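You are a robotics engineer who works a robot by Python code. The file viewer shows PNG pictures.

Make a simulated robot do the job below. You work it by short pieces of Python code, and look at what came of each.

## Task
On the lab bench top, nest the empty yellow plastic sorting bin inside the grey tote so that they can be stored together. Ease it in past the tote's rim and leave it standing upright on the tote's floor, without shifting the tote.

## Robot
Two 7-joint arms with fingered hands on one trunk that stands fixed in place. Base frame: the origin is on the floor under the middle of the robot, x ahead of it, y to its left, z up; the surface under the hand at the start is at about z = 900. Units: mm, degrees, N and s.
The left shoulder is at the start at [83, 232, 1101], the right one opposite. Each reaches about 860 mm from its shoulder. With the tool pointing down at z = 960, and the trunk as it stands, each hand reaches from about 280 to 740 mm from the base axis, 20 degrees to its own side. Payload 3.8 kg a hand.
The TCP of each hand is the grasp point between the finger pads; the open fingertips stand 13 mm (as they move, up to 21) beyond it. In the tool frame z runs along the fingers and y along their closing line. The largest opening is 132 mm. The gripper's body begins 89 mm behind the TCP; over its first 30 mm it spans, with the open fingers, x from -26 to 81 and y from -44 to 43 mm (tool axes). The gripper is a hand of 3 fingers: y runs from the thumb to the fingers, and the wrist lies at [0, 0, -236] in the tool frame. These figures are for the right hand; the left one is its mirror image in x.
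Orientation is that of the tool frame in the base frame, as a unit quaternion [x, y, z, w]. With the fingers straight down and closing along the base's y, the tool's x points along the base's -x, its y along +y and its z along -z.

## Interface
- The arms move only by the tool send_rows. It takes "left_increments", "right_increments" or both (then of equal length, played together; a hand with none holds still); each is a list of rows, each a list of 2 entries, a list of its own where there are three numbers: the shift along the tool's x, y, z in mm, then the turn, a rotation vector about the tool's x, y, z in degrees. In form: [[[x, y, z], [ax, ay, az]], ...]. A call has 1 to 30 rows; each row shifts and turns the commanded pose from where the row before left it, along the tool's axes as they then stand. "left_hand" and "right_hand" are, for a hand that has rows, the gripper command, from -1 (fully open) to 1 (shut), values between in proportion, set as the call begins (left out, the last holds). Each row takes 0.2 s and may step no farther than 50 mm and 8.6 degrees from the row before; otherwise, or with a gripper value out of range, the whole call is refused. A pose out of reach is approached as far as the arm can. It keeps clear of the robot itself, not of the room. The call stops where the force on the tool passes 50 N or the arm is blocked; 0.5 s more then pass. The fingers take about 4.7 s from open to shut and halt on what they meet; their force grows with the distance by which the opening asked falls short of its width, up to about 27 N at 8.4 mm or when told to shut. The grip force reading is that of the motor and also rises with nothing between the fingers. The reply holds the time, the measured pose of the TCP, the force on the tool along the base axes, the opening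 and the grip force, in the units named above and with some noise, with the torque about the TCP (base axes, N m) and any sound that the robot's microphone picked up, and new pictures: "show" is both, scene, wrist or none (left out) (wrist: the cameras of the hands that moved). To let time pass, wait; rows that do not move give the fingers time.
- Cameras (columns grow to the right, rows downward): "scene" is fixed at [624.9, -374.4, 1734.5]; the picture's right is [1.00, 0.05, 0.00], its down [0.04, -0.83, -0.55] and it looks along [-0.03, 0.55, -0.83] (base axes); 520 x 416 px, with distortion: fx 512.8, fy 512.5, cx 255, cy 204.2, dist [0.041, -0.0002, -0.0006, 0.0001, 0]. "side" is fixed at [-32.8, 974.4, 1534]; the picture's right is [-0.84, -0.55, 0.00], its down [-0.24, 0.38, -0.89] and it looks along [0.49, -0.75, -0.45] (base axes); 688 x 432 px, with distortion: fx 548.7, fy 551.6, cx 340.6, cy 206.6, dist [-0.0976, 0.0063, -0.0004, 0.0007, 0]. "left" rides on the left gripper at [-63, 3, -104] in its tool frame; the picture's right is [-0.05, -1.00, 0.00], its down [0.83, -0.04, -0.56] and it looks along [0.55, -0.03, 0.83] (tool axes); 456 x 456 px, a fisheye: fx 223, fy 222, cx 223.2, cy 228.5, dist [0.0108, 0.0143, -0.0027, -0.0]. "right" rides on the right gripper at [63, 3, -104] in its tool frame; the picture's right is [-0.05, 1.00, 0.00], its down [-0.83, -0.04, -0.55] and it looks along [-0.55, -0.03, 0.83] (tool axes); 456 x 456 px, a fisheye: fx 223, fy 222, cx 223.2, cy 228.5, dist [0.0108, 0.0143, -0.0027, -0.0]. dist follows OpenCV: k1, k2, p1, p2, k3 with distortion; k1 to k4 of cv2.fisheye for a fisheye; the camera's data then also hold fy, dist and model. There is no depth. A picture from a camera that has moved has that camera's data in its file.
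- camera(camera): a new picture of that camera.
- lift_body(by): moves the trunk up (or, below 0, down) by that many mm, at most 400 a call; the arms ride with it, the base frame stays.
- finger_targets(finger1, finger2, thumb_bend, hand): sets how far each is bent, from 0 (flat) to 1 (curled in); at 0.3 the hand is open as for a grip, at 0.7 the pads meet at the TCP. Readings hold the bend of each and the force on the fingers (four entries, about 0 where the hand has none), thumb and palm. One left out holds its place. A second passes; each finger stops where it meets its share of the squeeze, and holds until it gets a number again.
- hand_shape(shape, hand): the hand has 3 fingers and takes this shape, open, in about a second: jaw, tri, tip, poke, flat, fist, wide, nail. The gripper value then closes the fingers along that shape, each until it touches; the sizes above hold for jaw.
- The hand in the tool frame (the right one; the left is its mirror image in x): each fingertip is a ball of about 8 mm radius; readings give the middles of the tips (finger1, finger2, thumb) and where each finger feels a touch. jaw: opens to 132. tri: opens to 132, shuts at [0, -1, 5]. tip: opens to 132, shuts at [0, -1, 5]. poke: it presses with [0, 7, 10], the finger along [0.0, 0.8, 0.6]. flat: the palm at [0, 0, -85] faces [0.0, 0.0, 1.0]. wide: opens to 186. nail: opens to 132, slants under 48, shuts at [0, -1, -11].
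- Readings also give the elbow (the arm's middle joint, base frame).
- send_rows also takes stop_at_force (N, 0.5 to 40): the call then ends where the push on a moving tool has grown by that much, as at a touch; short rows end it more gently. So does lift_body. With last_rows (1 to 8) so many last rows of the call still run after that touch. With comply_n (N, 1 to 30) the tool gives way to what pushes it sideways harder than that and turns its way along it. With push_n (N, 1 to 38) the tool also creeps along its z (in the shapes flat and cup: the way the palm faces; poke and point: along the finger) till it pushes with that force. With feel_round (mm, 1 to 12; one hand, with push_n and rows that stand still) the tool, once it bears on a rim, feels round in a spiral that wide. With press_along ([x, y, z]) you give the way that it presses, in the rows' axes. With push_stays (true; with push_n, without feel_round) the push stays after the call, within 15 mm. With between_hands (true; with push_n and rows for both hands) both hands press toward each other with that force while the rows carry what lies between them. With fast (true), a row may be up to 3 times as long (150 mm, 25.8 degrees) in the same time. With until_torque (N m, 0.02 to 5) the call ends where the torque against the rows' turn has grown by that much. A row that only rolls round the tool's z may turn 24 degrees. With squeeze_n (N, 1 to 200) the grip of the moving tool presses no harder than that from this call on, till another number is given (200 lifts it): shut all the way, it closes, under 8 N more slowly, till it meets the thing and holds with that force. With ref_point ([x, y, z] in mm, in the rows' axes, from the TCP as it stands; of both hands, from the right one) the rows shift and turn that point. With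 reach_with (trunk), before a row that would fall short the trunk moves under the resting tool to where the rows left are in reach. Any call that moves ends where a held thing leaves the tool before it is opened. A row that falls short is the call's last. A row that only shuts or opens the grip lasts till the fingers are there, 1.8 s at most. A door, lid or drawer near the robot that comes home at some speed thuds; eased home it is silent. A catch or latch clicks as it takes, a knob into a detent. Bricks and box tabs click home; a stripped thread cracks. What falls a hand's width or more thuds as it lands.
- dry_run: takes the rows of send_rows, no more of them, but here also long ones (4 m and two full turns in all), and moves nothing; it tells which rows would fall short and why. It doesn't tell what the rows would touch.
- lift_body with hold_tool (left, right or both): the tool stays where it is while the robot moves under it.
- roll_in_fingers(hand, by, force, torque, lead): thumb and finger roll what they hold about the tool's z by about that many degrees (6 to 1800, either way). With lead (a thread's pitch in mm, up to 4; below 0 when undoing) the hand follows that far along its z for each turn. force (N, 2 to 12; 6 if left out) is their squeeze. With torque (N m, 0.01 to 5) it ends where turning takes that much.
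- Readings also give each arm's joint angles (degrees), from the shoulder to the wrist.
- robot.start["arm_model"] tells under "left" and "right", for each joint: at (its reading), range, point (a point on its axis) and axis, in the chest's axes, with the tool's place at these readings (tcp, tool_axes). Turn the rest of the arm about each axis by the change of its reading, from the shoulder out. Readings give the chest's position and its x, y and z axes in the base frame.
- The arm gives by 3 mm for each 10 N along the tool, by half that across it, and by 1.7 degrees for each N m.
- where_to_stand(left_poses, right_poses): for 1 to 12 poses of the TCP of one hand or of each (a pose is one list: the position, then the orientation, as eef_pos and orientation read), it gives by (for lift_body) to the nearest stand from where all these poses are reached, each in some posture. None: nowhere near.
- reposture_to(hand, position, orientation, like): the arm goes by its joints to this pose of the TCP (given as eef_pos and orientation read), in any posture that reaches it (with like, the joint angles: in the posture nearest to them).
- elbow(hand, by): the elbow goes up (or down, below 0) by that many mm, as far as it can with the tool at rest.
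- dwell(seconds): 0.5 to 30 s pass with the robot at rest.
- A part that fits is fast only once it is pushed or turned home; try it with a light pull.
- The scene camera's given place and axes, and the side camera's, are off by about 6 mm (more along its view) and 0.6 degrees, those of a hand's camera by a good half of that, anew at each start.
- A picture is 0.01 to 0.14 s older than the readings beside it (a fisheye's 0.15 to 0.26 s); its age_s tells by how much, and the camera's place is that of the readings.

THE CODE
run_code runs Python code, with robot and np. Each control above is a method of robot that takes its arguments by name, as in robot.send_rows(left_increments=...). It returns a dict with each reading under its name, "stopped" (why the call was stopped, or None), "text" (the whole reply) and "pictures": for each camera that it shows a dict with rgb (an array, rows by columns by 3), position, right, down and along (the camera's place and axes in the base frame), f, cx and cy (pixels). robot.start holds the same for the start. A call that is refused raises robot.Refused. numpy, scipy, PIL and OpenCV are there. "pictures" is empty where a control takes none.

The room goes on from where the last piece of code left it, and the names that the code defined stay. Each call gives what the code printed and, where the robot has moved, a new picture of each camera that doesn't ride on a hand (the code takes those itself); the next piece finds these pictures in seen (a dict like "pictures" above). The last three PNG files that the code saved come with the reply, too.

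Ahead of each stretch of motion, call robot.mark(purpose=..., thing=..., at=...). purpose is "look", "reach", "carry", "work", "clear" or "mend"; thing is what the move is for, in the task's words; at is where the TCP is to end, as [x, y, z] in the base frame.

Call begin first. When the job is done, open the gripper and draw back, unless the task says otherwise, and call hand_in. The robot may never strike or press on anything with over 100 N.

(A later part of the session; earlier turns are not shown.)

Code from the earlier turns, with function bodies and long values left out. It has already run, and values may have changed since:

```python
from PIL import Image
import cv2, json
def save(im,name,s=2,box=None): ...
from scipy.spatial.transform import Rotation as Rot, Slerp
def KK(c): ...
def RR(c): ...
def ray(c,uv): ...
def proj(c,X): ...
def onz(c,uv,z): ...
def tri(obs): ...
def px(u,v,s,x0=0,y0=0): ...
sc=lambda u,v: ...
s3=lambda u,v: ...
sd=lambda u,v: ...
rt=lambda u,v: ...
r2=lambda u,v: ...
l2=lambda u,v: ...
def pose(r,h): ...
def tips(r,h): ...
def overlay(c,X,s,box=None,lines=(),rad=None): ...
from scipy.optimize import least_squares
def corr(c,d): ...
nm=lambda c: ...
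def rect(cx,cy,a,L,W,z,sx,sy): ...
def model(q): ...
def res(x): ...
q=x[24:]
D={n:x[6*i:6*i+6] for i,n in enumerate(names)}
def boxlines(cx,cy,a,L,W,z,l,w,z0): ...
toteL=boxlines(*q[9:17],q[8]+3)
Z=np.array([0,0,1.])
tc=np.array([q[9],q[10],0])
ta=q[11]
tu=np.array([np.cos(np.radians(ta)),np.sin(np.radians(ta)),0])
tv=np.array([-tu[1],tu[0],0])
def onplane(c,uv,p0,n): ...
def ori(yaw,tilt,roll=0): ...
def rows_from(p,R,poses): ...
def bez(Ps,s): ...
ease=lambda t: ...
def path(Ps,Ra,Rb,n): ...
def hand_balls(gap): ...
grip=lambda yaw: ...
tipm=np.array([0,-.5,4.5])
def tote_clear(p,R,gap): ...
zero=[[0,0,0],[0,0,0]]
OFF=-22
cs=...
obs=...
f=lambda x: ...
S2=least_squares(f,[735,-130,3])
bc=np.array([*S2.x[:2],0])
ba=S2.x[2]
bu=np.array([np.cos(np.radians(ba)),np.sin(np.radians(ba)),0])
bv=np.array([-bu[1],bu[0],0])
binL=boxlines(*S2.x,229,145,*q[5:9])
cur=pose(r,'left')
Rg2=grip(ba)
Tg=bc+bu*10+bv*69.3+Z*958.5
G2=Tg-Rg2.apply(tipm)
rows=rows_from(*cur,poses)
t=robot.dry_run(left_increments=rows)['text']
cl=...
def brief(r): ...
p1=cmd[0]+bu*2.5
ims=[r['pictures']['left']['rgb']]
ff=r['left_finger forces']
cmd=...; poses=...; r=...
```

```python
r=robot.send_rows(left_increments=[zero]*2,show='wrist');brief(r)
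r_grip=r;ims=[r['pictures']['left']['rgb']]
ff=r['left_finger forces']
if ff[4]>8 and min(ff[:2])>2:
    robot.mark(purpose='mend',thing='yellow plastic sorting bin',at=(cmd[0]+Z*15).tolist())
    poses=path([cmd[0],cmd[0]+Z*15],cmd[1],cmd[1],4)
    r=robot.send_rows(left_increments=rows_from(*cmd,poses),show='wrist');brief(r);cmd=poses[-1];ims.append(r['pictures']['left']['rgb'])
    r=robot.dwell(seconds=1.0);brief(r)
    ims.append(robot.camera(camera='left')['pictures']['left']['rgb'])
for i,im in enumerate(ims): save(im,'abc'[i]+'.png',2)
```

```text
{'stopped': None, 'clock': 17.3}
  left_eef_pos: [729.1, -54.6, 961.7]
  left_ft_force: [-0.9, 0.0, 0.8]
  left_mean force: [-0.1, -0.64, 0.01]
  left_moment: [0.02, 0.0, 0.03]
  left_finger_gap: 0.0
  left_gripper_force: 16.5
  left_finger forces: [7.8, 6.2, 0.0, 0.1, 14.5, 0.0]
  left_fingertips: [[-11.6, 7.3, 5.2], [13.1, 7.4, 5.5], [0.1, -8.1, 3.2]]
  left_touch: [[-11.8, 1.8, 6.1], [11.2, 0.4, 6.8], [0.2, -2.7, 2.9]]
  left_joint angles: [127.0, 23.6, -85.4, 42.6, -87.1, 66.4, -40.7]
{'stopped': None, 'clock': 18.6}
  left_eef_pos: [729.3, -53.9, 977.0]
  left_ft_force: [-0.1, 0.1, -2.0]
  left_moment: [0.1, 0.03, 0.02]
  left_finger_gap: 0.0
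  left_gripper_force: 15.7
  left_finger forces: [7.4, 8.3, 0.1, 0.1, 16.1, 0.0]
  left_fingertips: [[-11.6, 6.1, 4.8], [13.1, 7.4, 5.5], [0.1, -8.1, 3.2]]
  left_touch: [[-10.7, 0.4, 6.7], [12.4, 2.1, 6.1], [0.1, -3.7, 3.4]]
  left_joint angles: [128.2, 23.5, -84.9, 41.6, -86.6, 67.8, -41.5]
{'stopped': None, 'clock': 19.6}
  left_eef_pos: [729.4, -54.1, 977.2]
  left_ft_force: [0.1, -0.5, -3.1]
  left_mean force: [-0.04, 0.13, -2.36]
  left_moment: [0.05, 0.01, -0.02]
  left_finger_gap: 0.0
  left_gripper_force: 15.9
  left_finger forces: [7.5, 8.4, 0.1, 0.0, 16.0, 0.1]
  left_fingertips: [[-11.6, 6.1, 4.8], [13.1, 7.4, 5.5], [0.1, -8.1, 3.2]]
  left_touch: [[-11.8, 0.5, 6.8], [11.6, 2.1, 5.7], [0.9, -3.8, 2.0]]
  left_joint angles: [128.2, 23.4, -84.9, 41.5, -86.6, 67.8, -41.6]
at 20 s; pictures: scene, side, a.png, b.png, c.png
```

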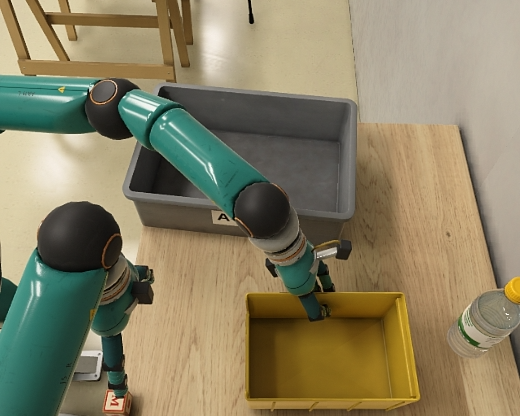

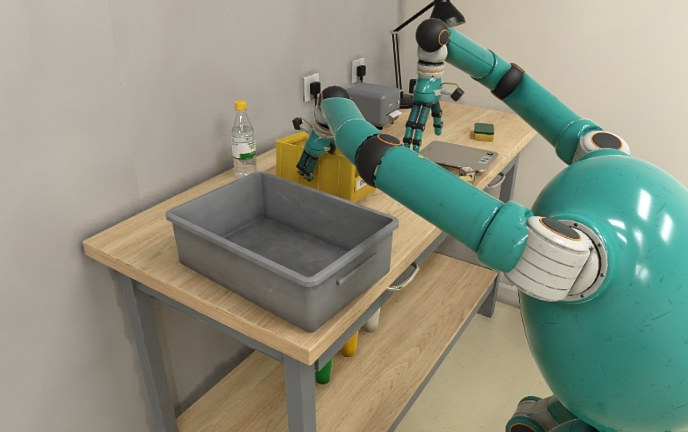

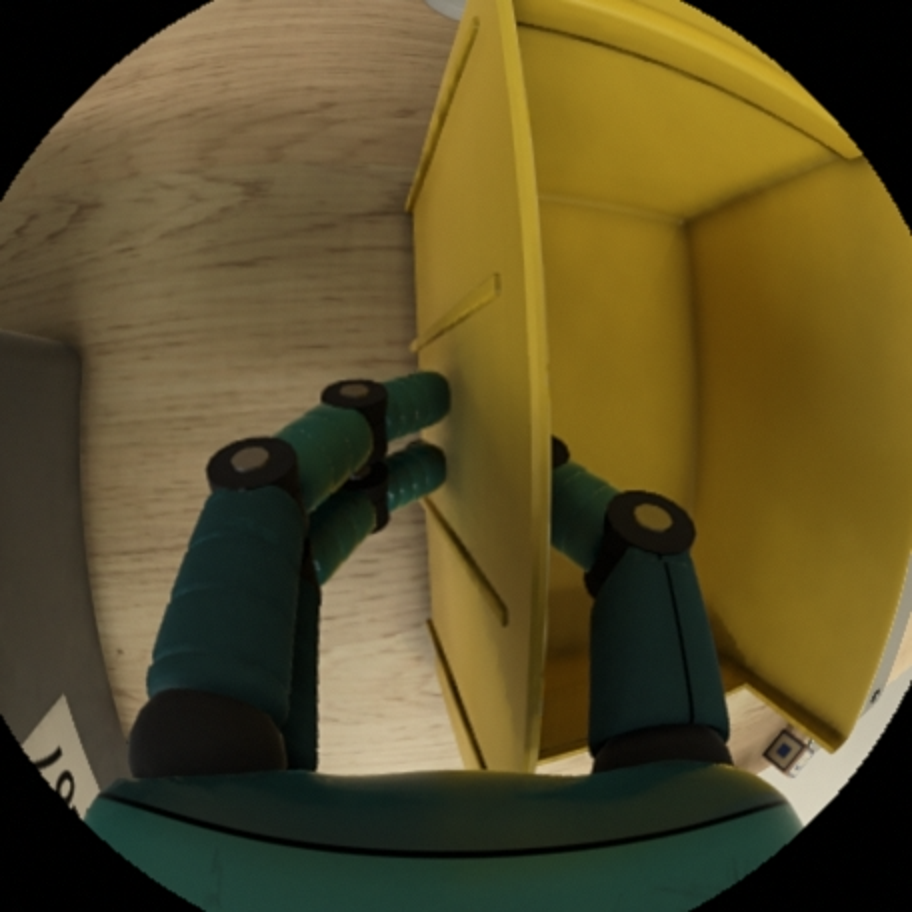

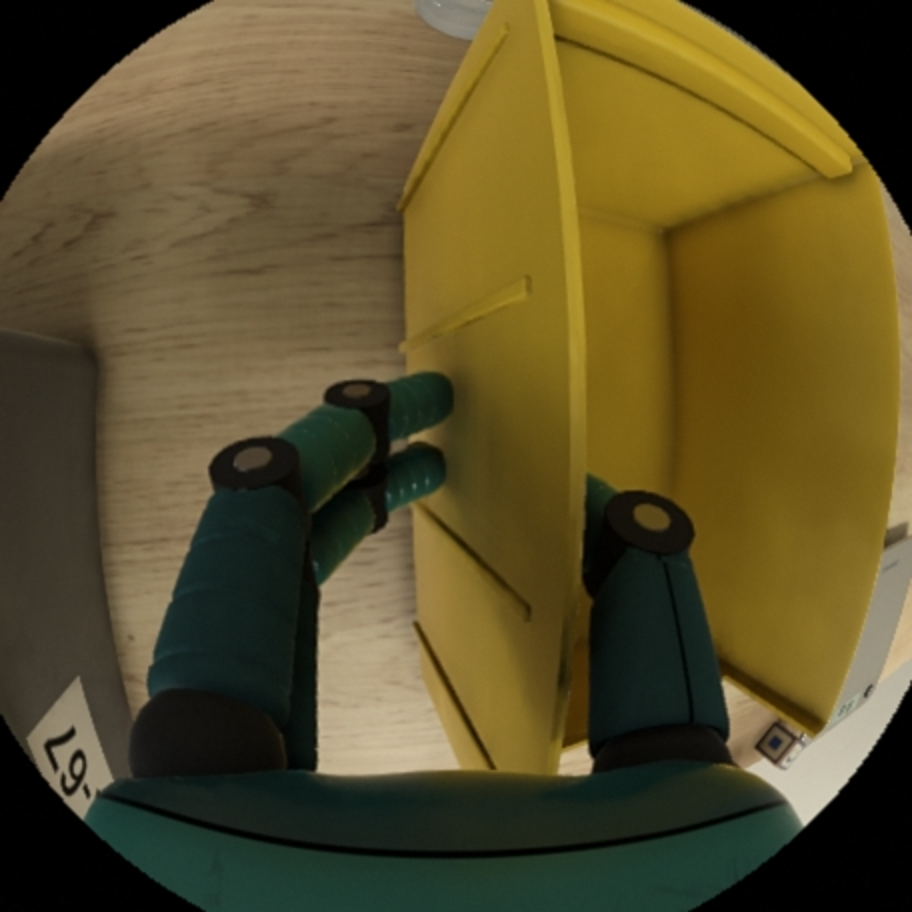

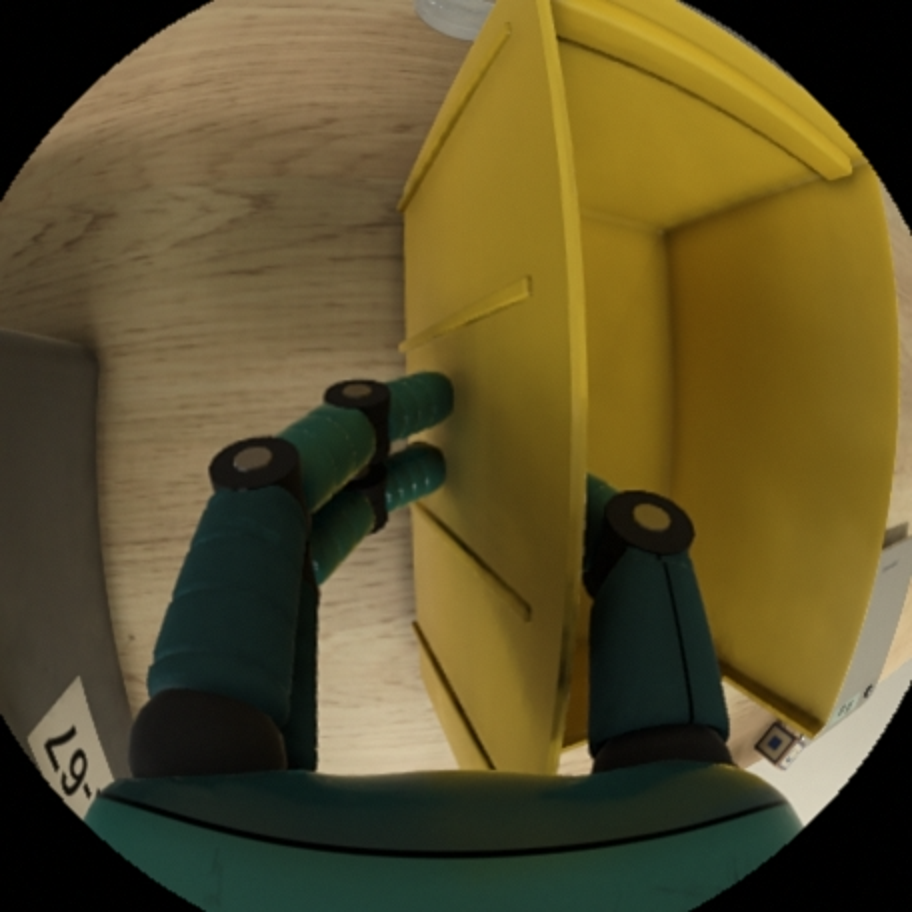

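```python
Tn=cmd[0]+cmd[1].apply(tipm)+Z*18+np.array([-4,3,0])
Rn=cmd[1]*Rot.from_euler('x',4,degrees=True);pn=Tn-Rn.apply(tipm)
robot.mark(purpose='mend',thing='yellow plastic sorting bin',at=pn.tolist())
poses=path([cmd[0],pn],cmd[1],Rn,5)
r=robot.send_rows(left_increments=rows_from(*cmd,poses),show='wrist');brief(r);cmd=poses[-1];ims=[r['pictures']['left']['rgb']]
r=robot.dwell(seconds=1.0);brief(r)
cl=corr(robot.camera(camera='left')['pictures']['left'],D['left']);ims.append(cl['rgb'])
cr=corr(robot.camera(camera='right')['pictures']['right'],D['right'])
for i,im in enumerate(ims): save(im,'abc'[i]+'.png',2)
save(cr['rgb'],'c.png',5,(160,200,360,400))
```

```text
{'stopped': None, 'clock': 20.9}
  left_eef_pos: [725.0, -50.4, 994.5]
  left_ft_force: [-0.2, 0.2, -2.8]
  left_moment: [0.25, 0.0, -0.03]
  left_finger_gap: 0.0
  left_gripper_force: 15.8
  left_finger forces: [6.2, 10.9, 0.0, 0.0, 17.4, 0.0]
  left_fingertips: [[-11.6, 6.1, 4.8], [11.7, 7.8, 5.1], [0.2, -9.0, 4.3]]
  left_touch: [[-11.4, 0.0, 6.6], [12.8, 3.6, 7.0], [-1.2, -3.3, 2.8]]
  left_joint angles: [128.1, 28.3, -82.8, 47.5, -85.4, 66.1, -41.7]
{'stopped': None, 'clock': 21.9}
  left_eef_pos: [725.1, -50.4, 994.3]
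  left_ft_force: [0.4, -0.6, -3.2]
  left_mean force: [-0.07, -0.1, -3.37]
  left_moment: [0.29, 0.0, -0.01]
  left_finger_gap: 0.0
  left_gripper_force: 16.0
  left_finger forces: [6.2, 10.7, 0.0, 0.0, 17.4, 0.0]
  left_fingertips: [[-11.6, 6.1, 4.8], [11.7, 7.8, 5.1], [0.2, -9.0, 4.3]]
  left_touch: [[-11.9, 0.3, 7.0], [12.5, 3.5, 6.5], [-1.9, -3.3, 3.8]]
  left_joint angles: [128.1, 28.2, -82.8, 47.4, -85.4, 66.1, -41.7]
at 22 s; pictures: scene, side, a.png, b.png, c.png
```

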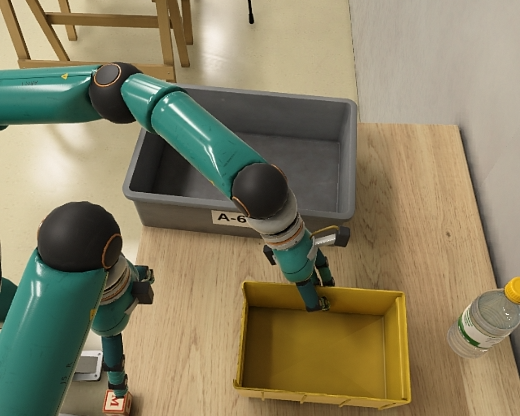

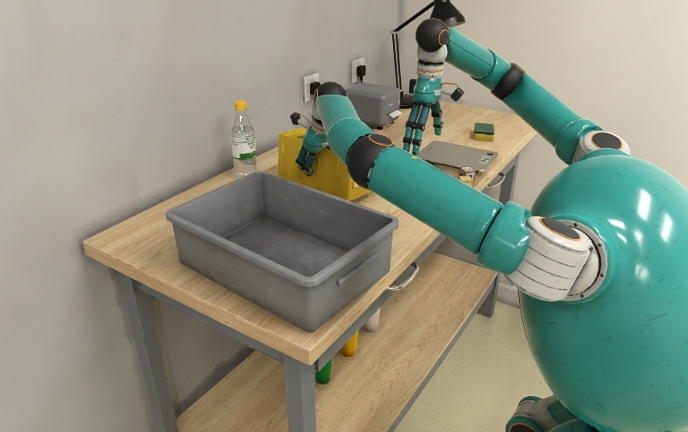

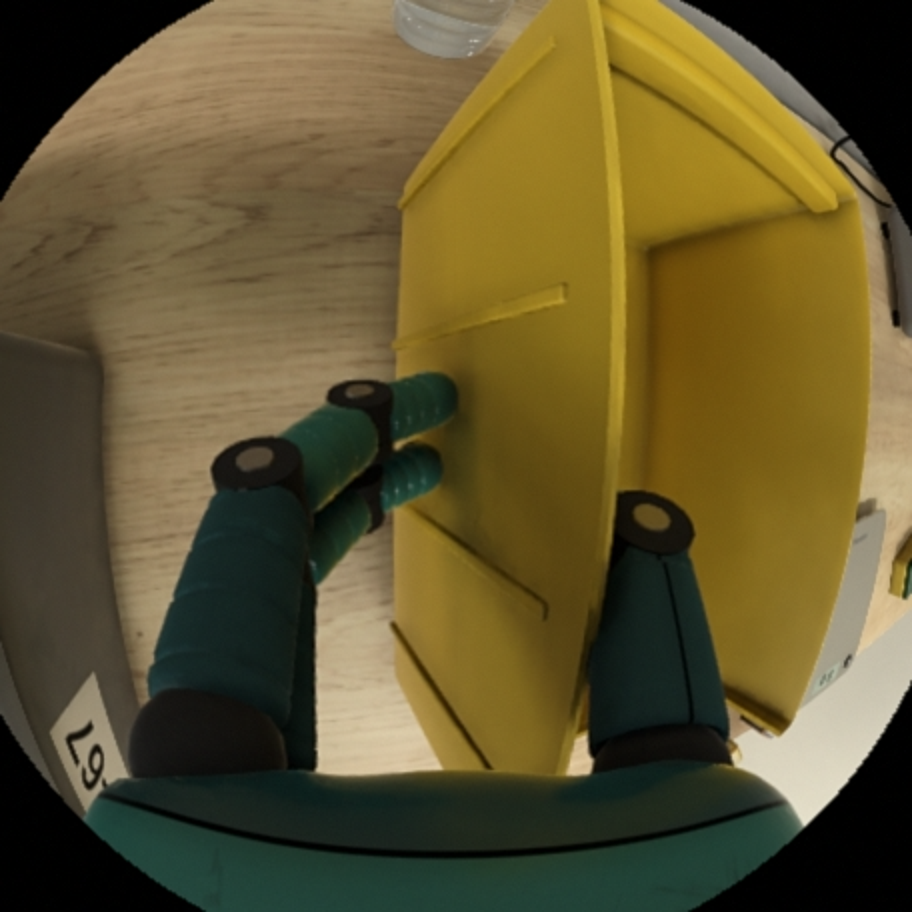

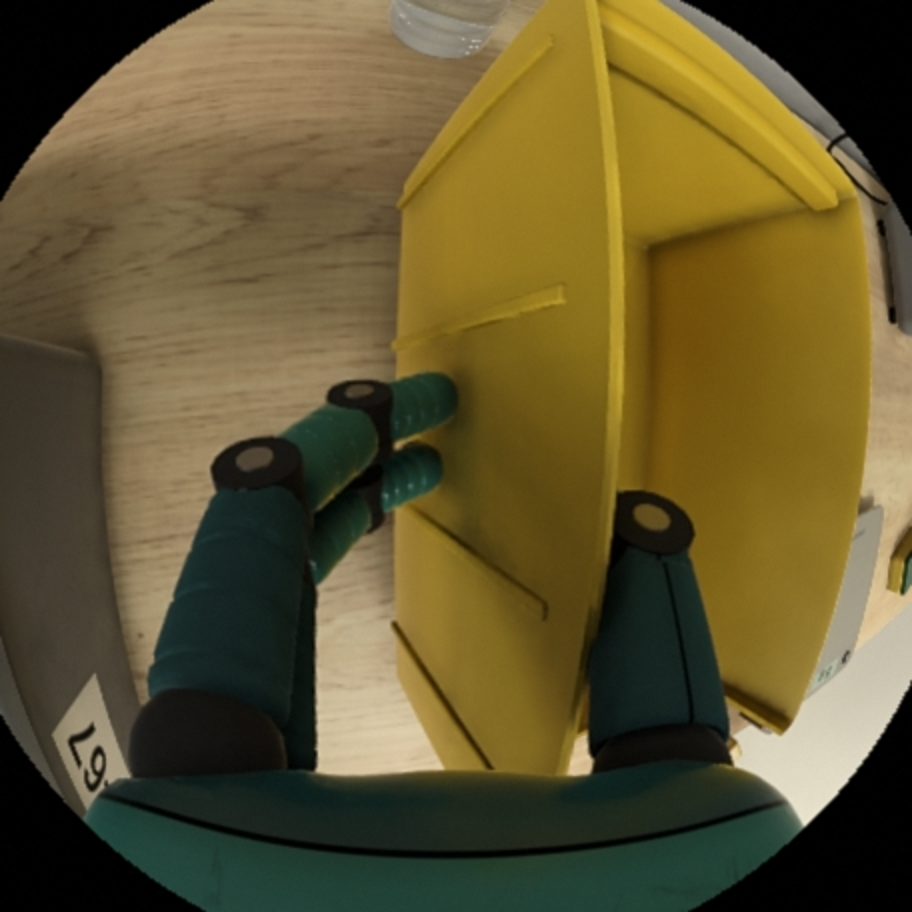

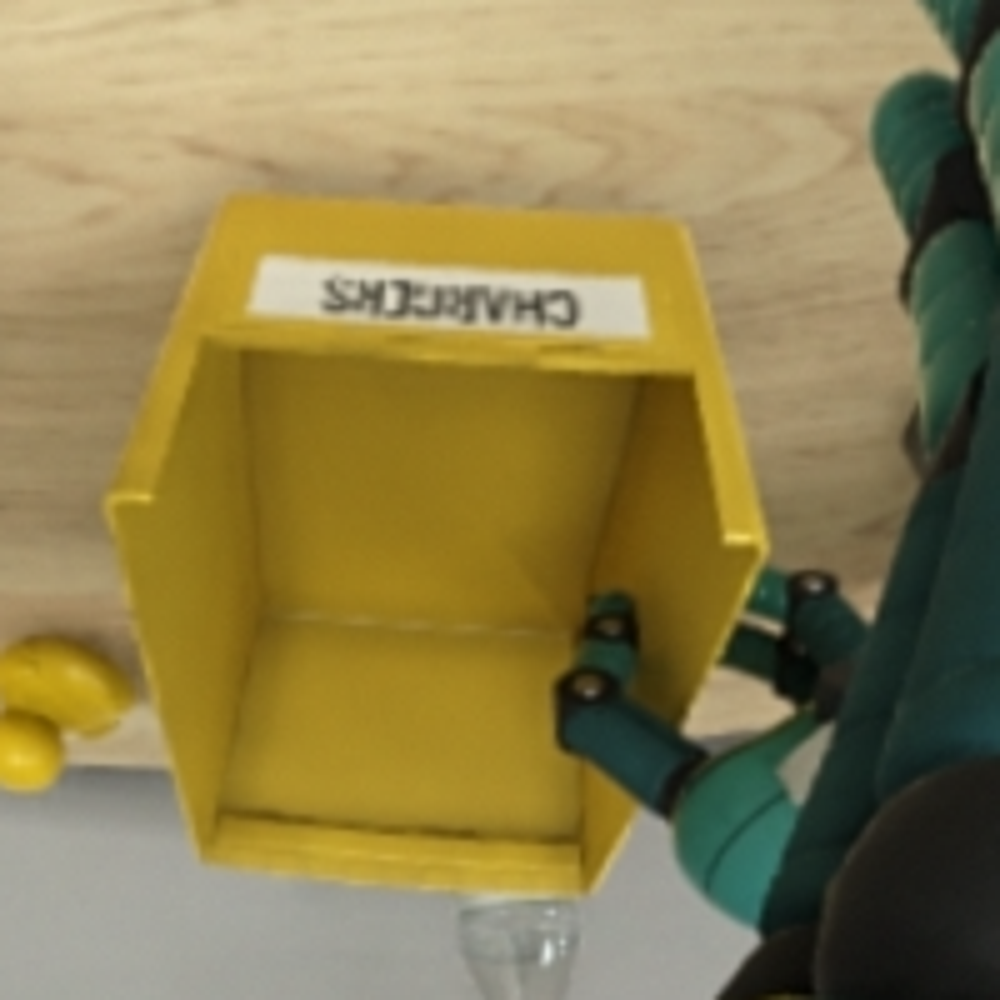

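```python
g=[cv2.cvtColor(i,cv2.COLOR_RGB2GRAY) for i in ims]
p0=np.float32([[282,147],[272,305],[275,21],[416,103],[394,365]])[:,None]
p1_,s_,e_=cv2.calcOpticalFlowPyrLK(g[0],g[1],p0,None,winSize=(13,13),maxLevel=1);print(np.round((p1_-p0)[:,0],2).tolist())
cs=corr(seen['scene'],D['scene'])
save(cs['rgb'],'b.png',6,(220,270,430,416))
```

```text
[[-0.15000000596046448, -0.20000000298023224], [-0.2199999988079071, -0.20999999344348907], [-1.5099999904632568, -0.25], [0.05999999865889549, -1.1799999475479126], [0.6299999952316284, -0.5799999833106995]]
at 22 s; pictures: b.png
```

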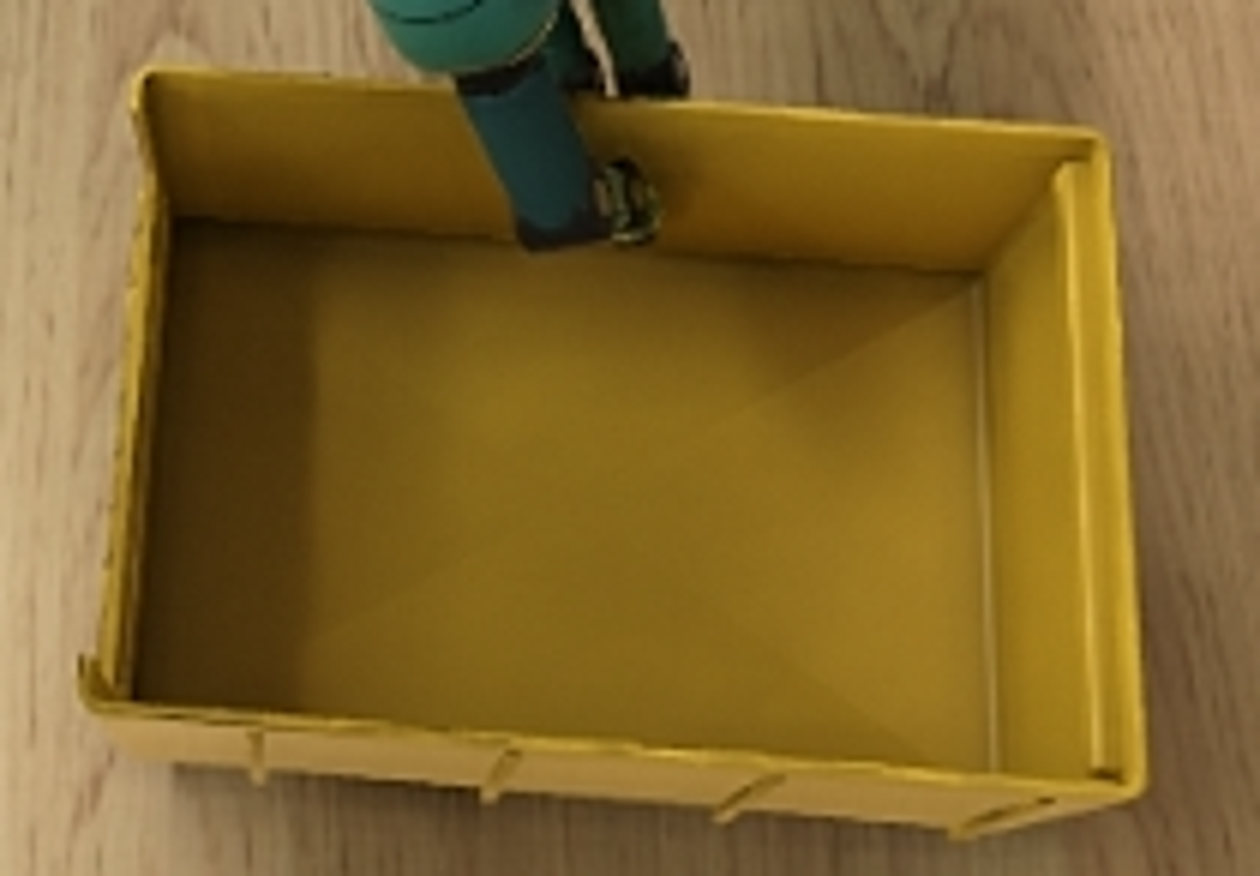

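```python
top=lambda sx,sy:np.array([sx*114.5,sy*73,122.]);bot=lambda sx,sy:np.array([sx*112.4,sy*70,0.])
obs=[(cs,px(135,65,6,220,270),top(-1,1)),(cs,px(1110,130,6,220,270),top(1,1)),(cs,px(1146,800,6,220,270),top(1,-1)),(cs,px(76,712,6,220,270),top(-1,-1)),
(cr,px(103,495,5,160,200),top(-1,-1)),(cr,px(770,540,5,160,200),top(-1,1)),(cr,px(200,863,5,160,200),top(1,-1)),(cr,px(594,897,5,160,200),top(1,1)),
(cr,px(226,192,5,160,200),bot(-1,-1)),(cr,px(688,220,5,160,200),bot(-1,1)),(cl,px(858,198,2),top(1,-1)),(cl,px(788,735,2),top(-1,-1))]
def fit6(obs,x0):
    f=lambda x:np.concatenate([proj(c,x[:3]+Rot.from_euler('xyz',x[3:],degrees=True).apply(X))[0]-uv for c,uv,X in obs])
    s=least_squares(f,x0,loss='soft_l1');print(s.x,s.fun);return s.x[:3],Rot.from_euler('xyz',s.x[3:],degrees=True)
pb,Rb=fit6(obs,[725,-120,925,8,0,0])
pm,Rm=pose(r,'left')
pbt=Rm.inv().apply(pb-pm);Rbt=Rm.inv()*Rb
print('bottom corners',[ (pb+Rb.apply(bot(a,b))) for a in(-1,1) for b in (-1,1)])
def hand_for(pb,Rb):
    R=Rb*Rbt.inv();return pb-R.apply(pbt),R
for roll in (0,3,5,8):
  for off in (-28,-34,-40):
    Rb2=Rot.from_euler('xyz',[roll,0,ta],degrees=True)
    p_,R_=hand_for(tc+tv*off+Z*(908+70*np.sin(np.radians(roll))),Rb2)
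    pbb=tc+tv*off
    print(roll,off,p_,'hand clear',round(tote_clear(p_,R_,3),1),round(tote_clear(p_,R_,22),1),'bin clear',round(126+(pbb+Rb2.apply(top(0,-1))-tc)@tv,1), 'tool z',R_.apply([0,0,100]))
```

```text
[ 712.5 -114.2  927.8    7.7   -0.8   -2.4] [ 0.   0.4 -2.1  0.9 -2.  -0.6  0.  -0.8  1.1 -0.6 -0.1  0.4  0.  -0.7
 -1.  -0.5  0.5 -0.6  0.2 -0.1  1.5 -1.2  2.7 -1.7]
bottom corners [array([ 597.5, -178.8,  916.8]), array([603. , -40.2, 935.5]), array([ 822. , -188.2,  920. ]), array([827.5, -49.5, 938.7])]
0 -28 [605.  278.3 965.2] hand clear 8.0 8.0 bin clear 25.0 tool z [ 40.4 -37.8 -83.3]
0 -34 [604.5 272.3 965.2] hand clear 13.9 13.9 bin clear 19.0 tool z [ 40.4 -37.8 -83.3]
0 -40 [604.  266.3 965.2] hand clear 19.5 19.5 bin clear 13.0 tool z [ 40.4 -37.8 -83.3]
3 -28 [604.8 275.2 972.6] hand clear 17.8 16.7 bin clear 18.7 tool z [ 40.8 -33.5 -85. ]
3 -34 [604.3 269.2 972.6] hand clear 23.2 22.7 bin clear 12.7 tool z [ 40.8 -33.5 -85. ]
3 -40 [603.8 263.2 972.6] hand clear 28.8 28.7 bin clear 6.7 tool z [ 40.8 -33.5 -85. ]
5 -28 [604.6 273.  977.4] hand clear 24.6 20.0 bin clear 14.6 tool z [ 41.  -30.5 -85.9]
5 -34 [604.1 267.  977.4] hand clear 30.3 26.0 bin clear 8.6 tool z [ 41.  -30.5 -85.9]
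5 -40 [603.6 261.1 977.4] hand clear 35.5 32.0 bin clear 2.6 tool z [ 41.  -30.5 -85.9]
8 -28 [604.3 269.6 984.5] hand clear 29.8 25.2 bin clear 8.7 tool z [ 41.4 -26.  -87.2]
8 -34 [603.8 263.6 984.5] hand clear 35.8 31.2 bin clear 2.7 tool z [ 41.4 -26.  -87.2]
8 -40 [603.3 257.7 984.5] hand clear 41.8 37.2 bin clear -3.3 tool z [ 41.4 -26.  -87.2]
at 22 s; pictures: none, as the robot has not moved
```

```python
Rb2=Rot.from_euler('xyz',[0.5,0,ta],degrees=True)
pb_end=tc+tv*(-35)+tu*0+Z*908
Pl,Rpl=hand_for(pb_end,Rb2)
edge=np.array([a+(b-a)*t for a,b in [(f(s1,s2),f(s3_,s4)) for f in (top,bot) for (s1,s2,s3_,s4) in [(-1,-1,1,-1),(1,-1,1,1),(1,1,-1,1),(-1,1,-1,-1)]]+[(top(a,b),bot(a,b)) for a in (-1,1) for b in (-1,1)] for t in np.linspace(0,1,25)])
def bin_clear(p,R):
    W=p+R.apply(edge);u=np.abs((W-tc)@tu);v=np.abs((W-tc)@tv)
    s=np.maximum(u-186,v-126);d=np.maximum(0,np.maximum(-s,s-16));dz=np.maximum(0,W[:,2]-1022)
    lo=np.array([375,-230,1075]);hi=np.array([510,-58,1400])
    return round(np.hypot(d,dz).min()),round(np.linalg.norm(np.maximum(0,np.maximum(lo-W,W-hi)),axis=1).min())
A=np.array([680,-30,1052.])
bp=path([pb,pb+np.array([-14,14,90]),A],Rb,Rb2,11)
print([bin_clear(*b) for b in bp])
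poses=[hand_for(*b) for b in bp];rows=rows_from(pm,Rm,poses)
t=robot.dry_run(left_increments=rows+rows_from(*poses[-1],[(Pl+Z*145,Rpl),(Pl,Rpl)]))['text'];print(t)
if 'every row is in reach' in t:
    robot.mark(purpose='carry',thing='yellow plastic sorting bin',at=Pl.tolist())
    r=robot.send_rows(left_increments=rows);brief(r);print(poses[-1][0])
    cl=corr(robot.camera(camera='left')['pictures']['left'],D['left'])
    cs=corr(robot.camera(camera='scene')['pictures']['scene'],D['scene'])
    def held(r):
        p,R=pose(r,'left');f=lambda X:p+R.apply(pbt+Rbt.apply(X))
        return [(f(a),f(b)) for a,b in boxlines(0,0,0,229,146,122,224.8,140,0)]
    def creep(c):
        p1_,s_,e_=cv2.calcOpticalFlowPyrLK(g[1],cv2.cvtColor(c['rgb'],cv2.COLOR_RGB2GRAY),p0,None,winSize=(13,13),maxLevel=1);print('flow',(p1_-p0)[:,0].ravel())
    creep(cl)
    Image.fromarray(overlay(cl,[],2,None,held(r))).save('a.png')
    Image.fromarray(overlay(cs,[],3,(110,70,450,380),held(r)+toteL)).save('b.png')
```

```text
[(121, 88), (119, 83), (115, 77), (110, 74), (102, 69), (91, 65), (79, 60), (69, 56), (61, 53), (56, 51), (54, 50)]
every row is in reach
left fingertips at the last pose, as now bent (base frame): [[617.0, 275.0, 966.0], [595.0, 275.0, 955.0], [604.0, 260.0, 966.0]]
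{'stopped': None, 'clock': 24.5}
  left_eef_pos: [698.0, 42.1, 1109.4]
  left_ft_force: [0.3, -0.3, -2.5]
  left_moment: [0.25, -0.04, 0.0]
  left_finger_gap: 0.0
  left_gripper_force: 15.8
  left_finger forces: [6.0, 11.4, 0.1, 0.1, 17.7, 0.0]
  left_fingertips: [[-11.6, 6.1, 4.8], [11.7, 7.8, 5.1], [0.2, -9.0, 4.3]]
  left_touch: [[-10.5, 0.1, 7.1], [12.6, 3.1, 6.9], [-1.8, -3.1, 2.9]]
  left_joint angles: [132.7, 47.0, -76.9, 58.7, -75.5, 73.6, -47.4]
[ 696.9   40.9 1109.8]
flow [-66.2 -43.8 -16.1 -11.   -0.3 -42.7  -0.2   0.2  66.6 109.6]
at 24 s; pictures: scene, side, a.png, b.png
```

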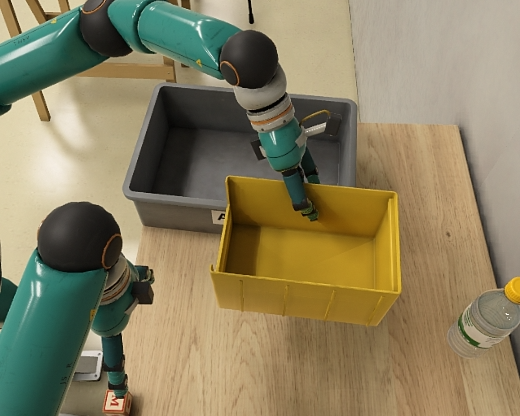

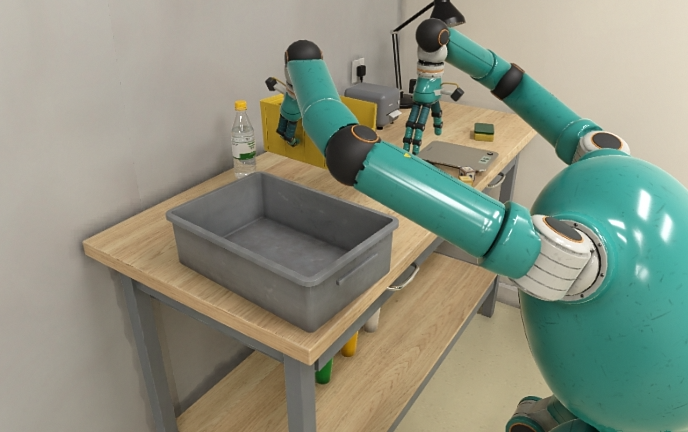

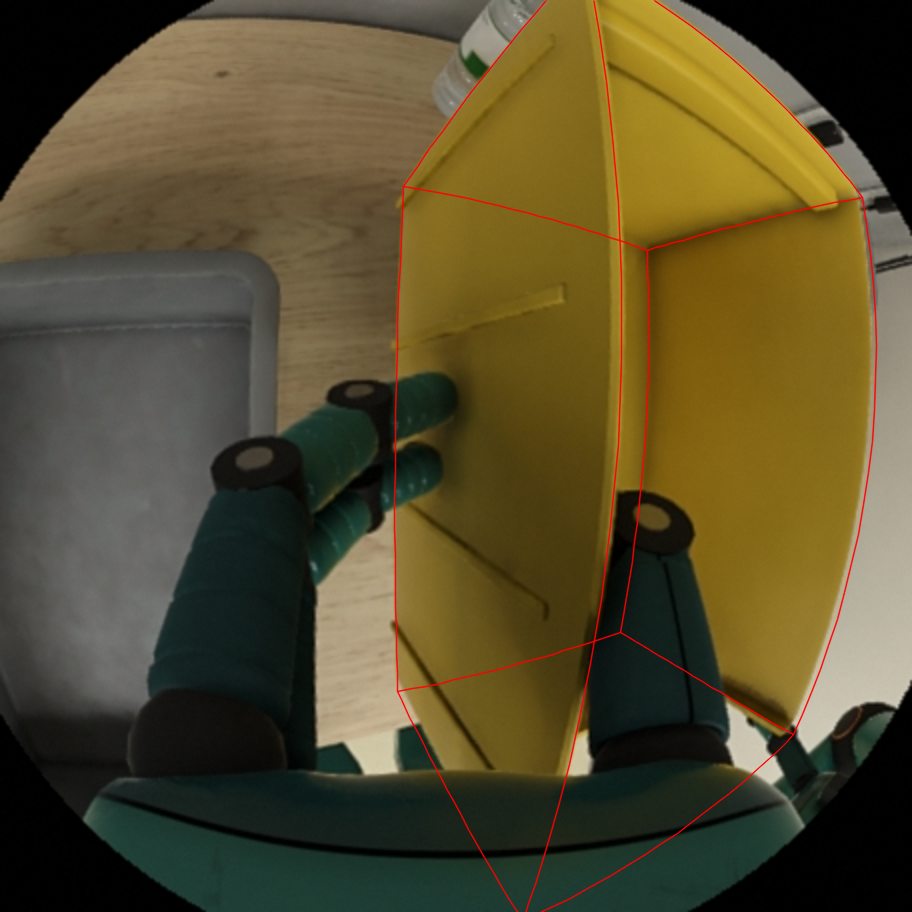

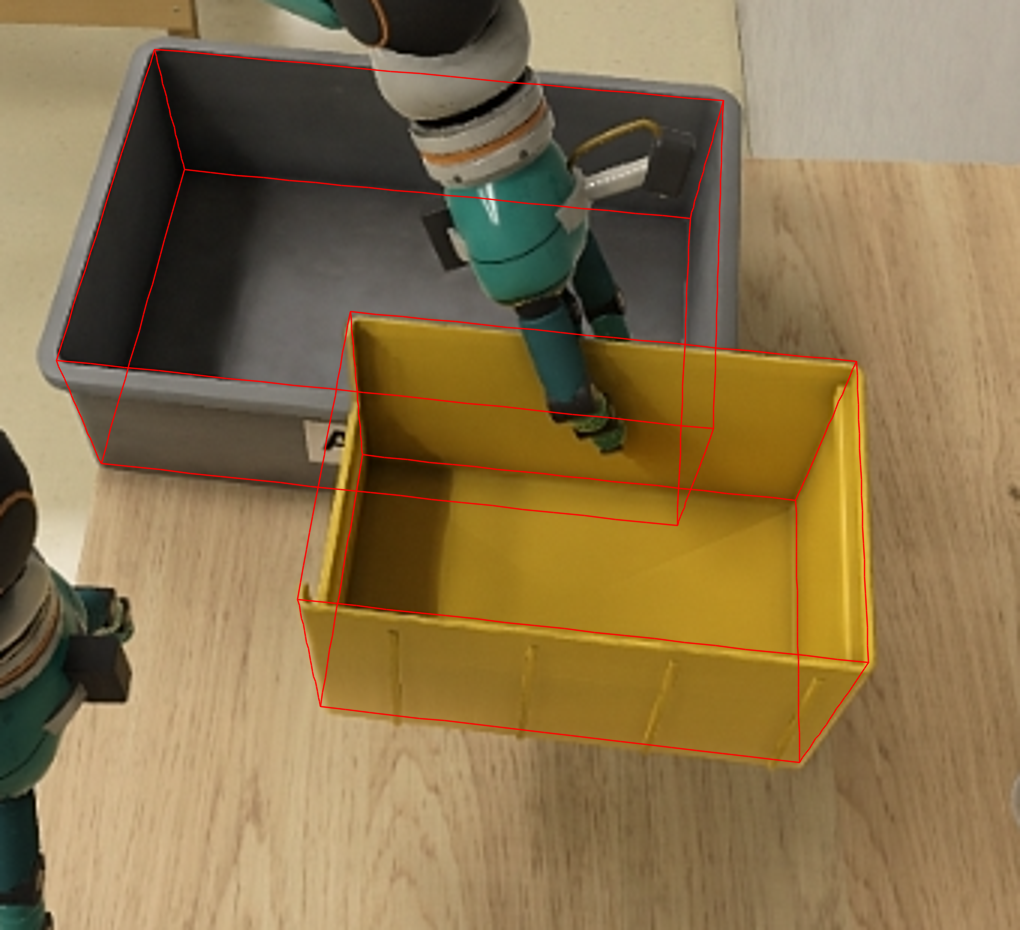

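```python
pm,Rm=pose(r,'left');pb=pm+Rm.apply(pbt);Rb=Rm*Rbt
pb_end=tc+tv*(-34)+Z*908;Pl,Rpl=hand_for(pb_end,Rb2)
B_=pb_end+Z*112
bp=path([pb,pb+np.array([-25,90,5]),pb_end+Z*158,pb_end+Z*150,B_],Rb,Rb2,18)
cc=[bin_clear(*b) for b in bp];print(cc)
poses=[hand_for(*b) for b in bp];rows=rows_from(pm,Rm,poses);print(max(np.linalg.norm(x[0]) for x in rows))
t=robot.dry_run(left_increments=rows)['text'];print(t)
if 'every row is in reach' in t and min(c[0] for c in cc)>15:
    robot.mark(purpose='carry',thing='yellow plastic sorting bin',at=Pl.tolist())
    r=robot.send_rows(left_increments=rows);brief(r);print(poses[-1][0],r['left_elbow'])
    cl=corr(robot.camera(camera='left')['pictures']['left'],D['left'])
    cs=corr(robot.camera(camera='scene')['pictures']['scene'],D['scene'])
    cd=corr(robot.camera(camera='side')['pictures']['side'],D['side'])
    Image.fromarray(overlay(cl,[],2,None,held(r)+toteL)).save('a.png')
    Image.fromarray(overlay(cs,[],4,(110,20,400,260),held(r)+toteL)).save('b.png')
    Image.fromarray(overlay(cd,[],4,(150,80,420,340),held(r)+toteL)).save('c.png')
```

```text
[(49, 51), (43, 48), (35, 43), (32, 38), (34, 46), (35, 68), (36, 95), (36, 120), (35, 143), (33, 161), (30, 174), (29, 182), (27, 187), (25, 189), (23, 190), (22, 190), (22, 190), (22, 190)]
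30.855232391032217
every row is in reach
left fingertips at the last pose, as now bent (base frame): [[618.0, 275.0, 1077.0], [596.0, 276.0, 1066.0], [605.0, 261.0, 1078.0]]
{'stopped': None, 'clock': 28.2}
  left_eef_pos: [605.5, 272.2, 1078.8]
  left_ft_force: [-0.7, -0.5, -3.3]
  left_moment: [0.24, -0.04, 0.01]
  left_finger_gap: 0.0
  left_gripper_force: 16.4
  left_finger forces: [6.3, 10.8, 0.1, 0.1, 17.1, 0.0]
  left_fingertips: [[-11.3, 5.8, 6.2], [11.7, 7.8, 5.1], [0.2, -9.0, 4.3]]
  left_touch: [[-10.9, -0.1, 7.4], [11.8, 2.6, 6.8], [-0.8, -3.2, 2.7]]
  left_joint angles: [121.1, 87.5, -72.5, 90.6, -67.9, 72.4, -58.0]
[ 604.5  271.8 1077.8] [256.2, 487.8, 1188.0]
at 28 s; pictures: scene, side, a.png, b.png, c.png
```

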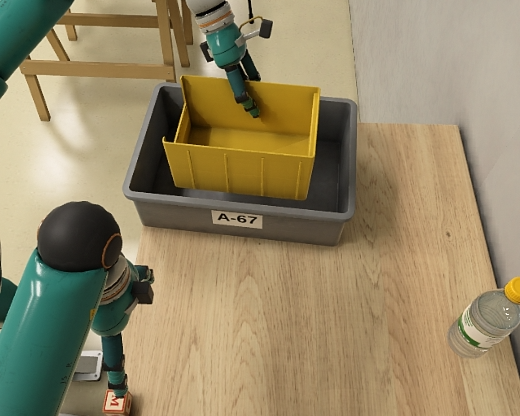

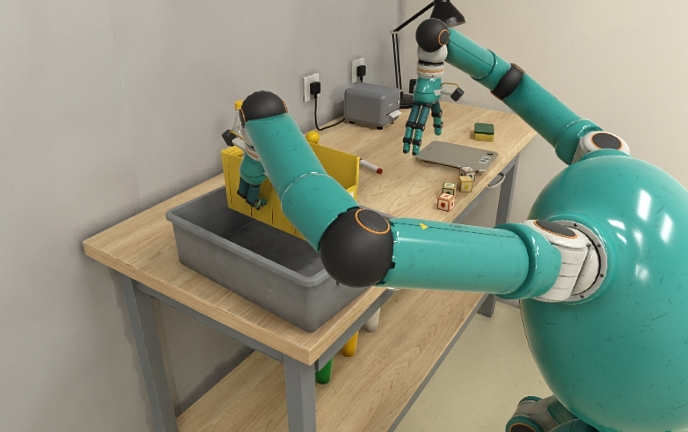

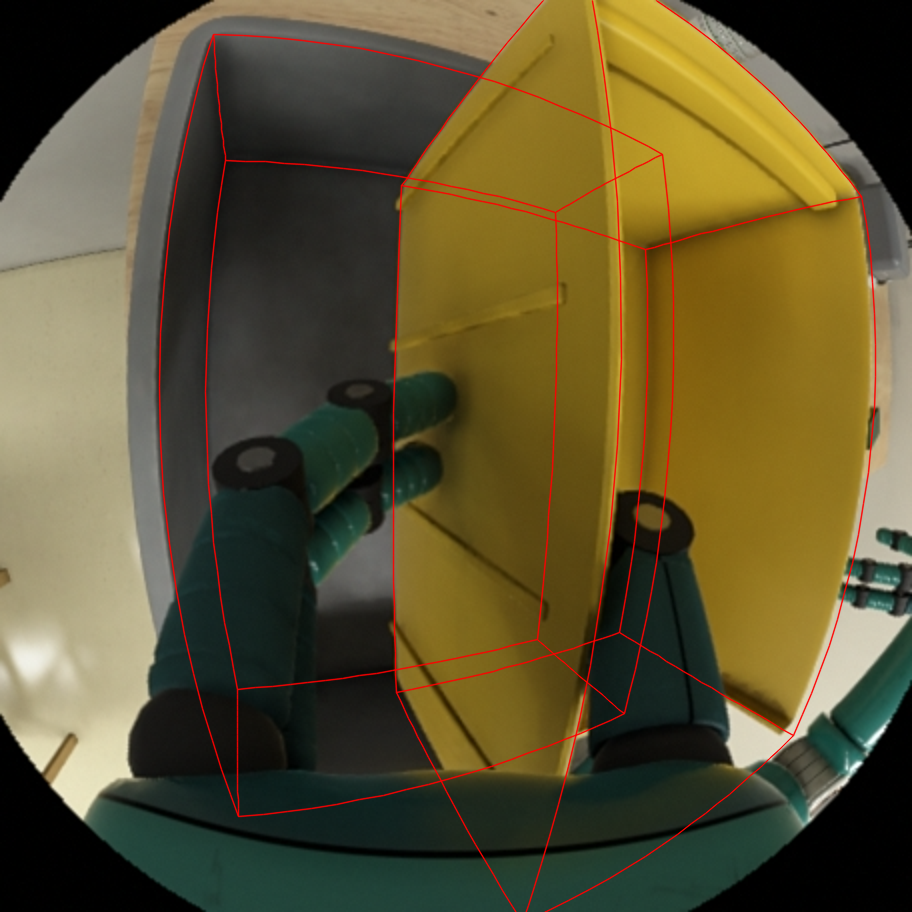

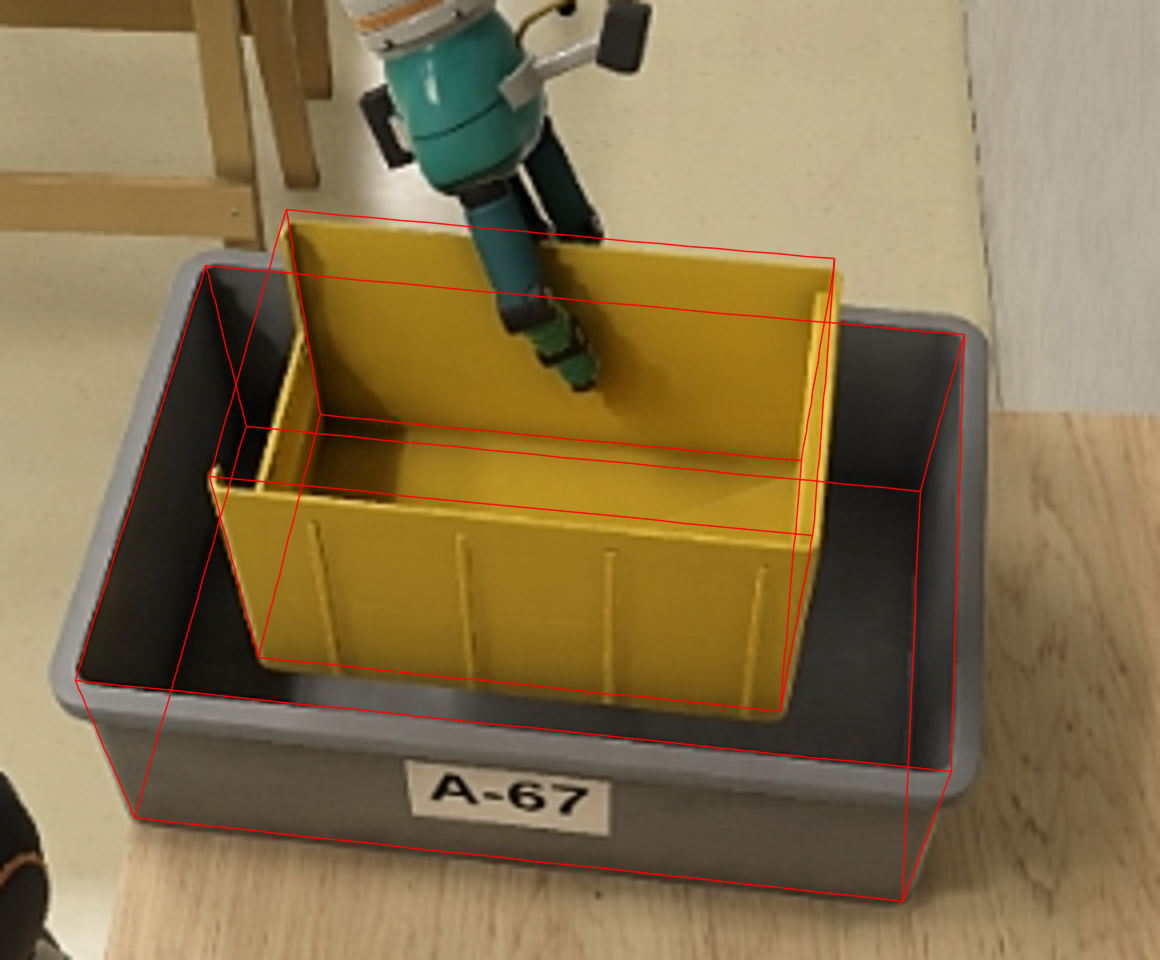

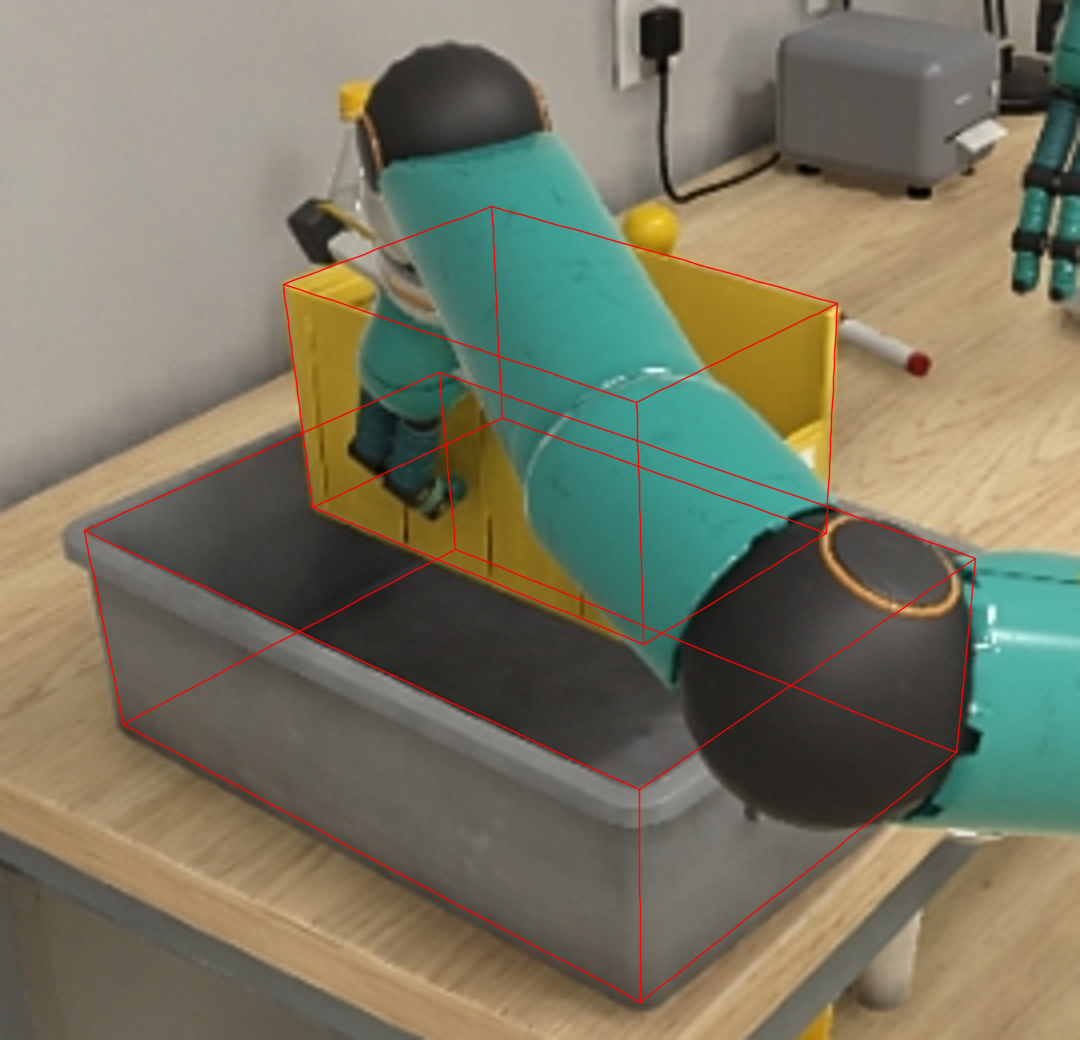

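```python
pm,Rm=pose(r,'left')
robot.mark(purpose='carry',thing='yellow plastic sorting bin',at=Pl.tolist())
poses=path([pm,Pl+Z*11],Rm,Rpl,10)
r=robot.send_rows(left_increments=rows_from(pm,Rm,poses));brief(r)
F=np.array(r['left_ft_force'])
if r['stopped'] is None and F[2]<-2 and np.linalg.norm(F[:2])<2:
    pm,Rm=pose(r,'left')
    poses=[(pm-Z*d,Rm) for d in (2.5,5,7,8.5,10,11.2,12.4,13.6,14.8,16,17)]
    r=robot.send_rows(left_increments=rows_from(pm,Rm,poses),stop_at_force=3);brief(r)
    r=robot.dwell(seconds=0.5);brief(r)
cl=corr(robot.camera(camera='left')['pictures']['left'],D['left'])
cs=corr(robot.camera(camera='scene')['pictures']['scene'],D['scene'])
print([a for a,b in held(r)[4:8]])
Image.fromarray(overlay(cl,[],2,None,held(r)+toteL)).save('a.png')
Image.fromarray(overlay(cs,[],4,(110,20,400,260),held(r)+toteL)).save('b.png')
```

```text
{'stopped': None, 'clock': 30.6}
  left_eef_pos: [604.5, 270.4, 976.2]
  left_ft_force: [-0.3, 0.3, -4.0]
  left_moment: [0.27, -0.07, 0.0]
  left_finger_gap: 0.0
  left_gripper_force: 15.4
  left_finger forces: [6.0, 11.3, 0.0, 0.1, 17.3, 0.1]
  left_fingertips: [[-11.3, 5.8, 6.2], [11.7, 7.8, 5.1], [0.2, -9.0, 4.3]]
  left_touch: [[-10.9, 0.1, 6.7], [12.2, 3.7, 7.5], [-0.8, -3.2, 3.0]]
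  left_joint angles: [111.8, 89.8, -77.8, 99.1, -71.6, 57.5, -57.6]
{'stopped': "stopped in row 7 (left hand): the force on the tool changed by as much as was asked; the commanded pose now lies on the row's line, as far along as the tool got", 'clock': 32.5}
  left_eef_pos: [605.2, 269.4, 965.7]
  left_ft_force: [-1.4, 0.4, -2.3]
  left_moment: [0.18, 0.01, 0.02]
  left_finger_gap: 0.0
  left_gripper_force: 16.6
  left_finger forces: [6.2, 10.8, 0.1, 0.0, 17.3, 0.0]
  left_fingertips: [[-11.3, 5.8, 6.2], [11.7, 7.8, 5.1], [0.2, -9.0, 4.3]]
  left_touch: [[-11.3, -0.2, 7.2], [12.2, 3.6, 7.3], [-1.1, -2.4, 2.8]]
  left_joint angles: [110.7, 89.5, -77.9, 99.3, -72.0, 56.4, -57.6]
{'stopped': None, 'clock': 33.0}
  left_eef_pos: [604.6, 269.1, 966.9]
  left_ft_force: [-0.3, 0.2, -3.6]
  left_mean force: [-0.32, 0.37, -2.63]
  left_moment: [0.25, 0.01, -0.02]
  left_finger_gap: 0.0
  left_gripper_force: 15.9
  left_finger forces: [6.3, 10.7, 0.0, 0.0, 17.2, 0.0]
  left_fingertips: [[-11.3, 5.8, 6.2], [11.7, 7.8, 5.1], [0.2, -9.0, 4.3]]
  left_touch: [[-11.1, 0.1, 6.9], [12.7, 3.6, 6.8], [-0.8, -3.6, 3.2]]
  left_joint angles: [110.7, 89.7, -77.9, 99.5, -72.1, 56.3, -57.5]
[array([469.6, 137.8, 909.2]), array([693.6, 118.8, 908.7]), array([705.4, 258.3, 909.5]), array([481.4, 277.3, 910. ])]
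at 33 s; pictures: scene, side, a.png, b.png
```

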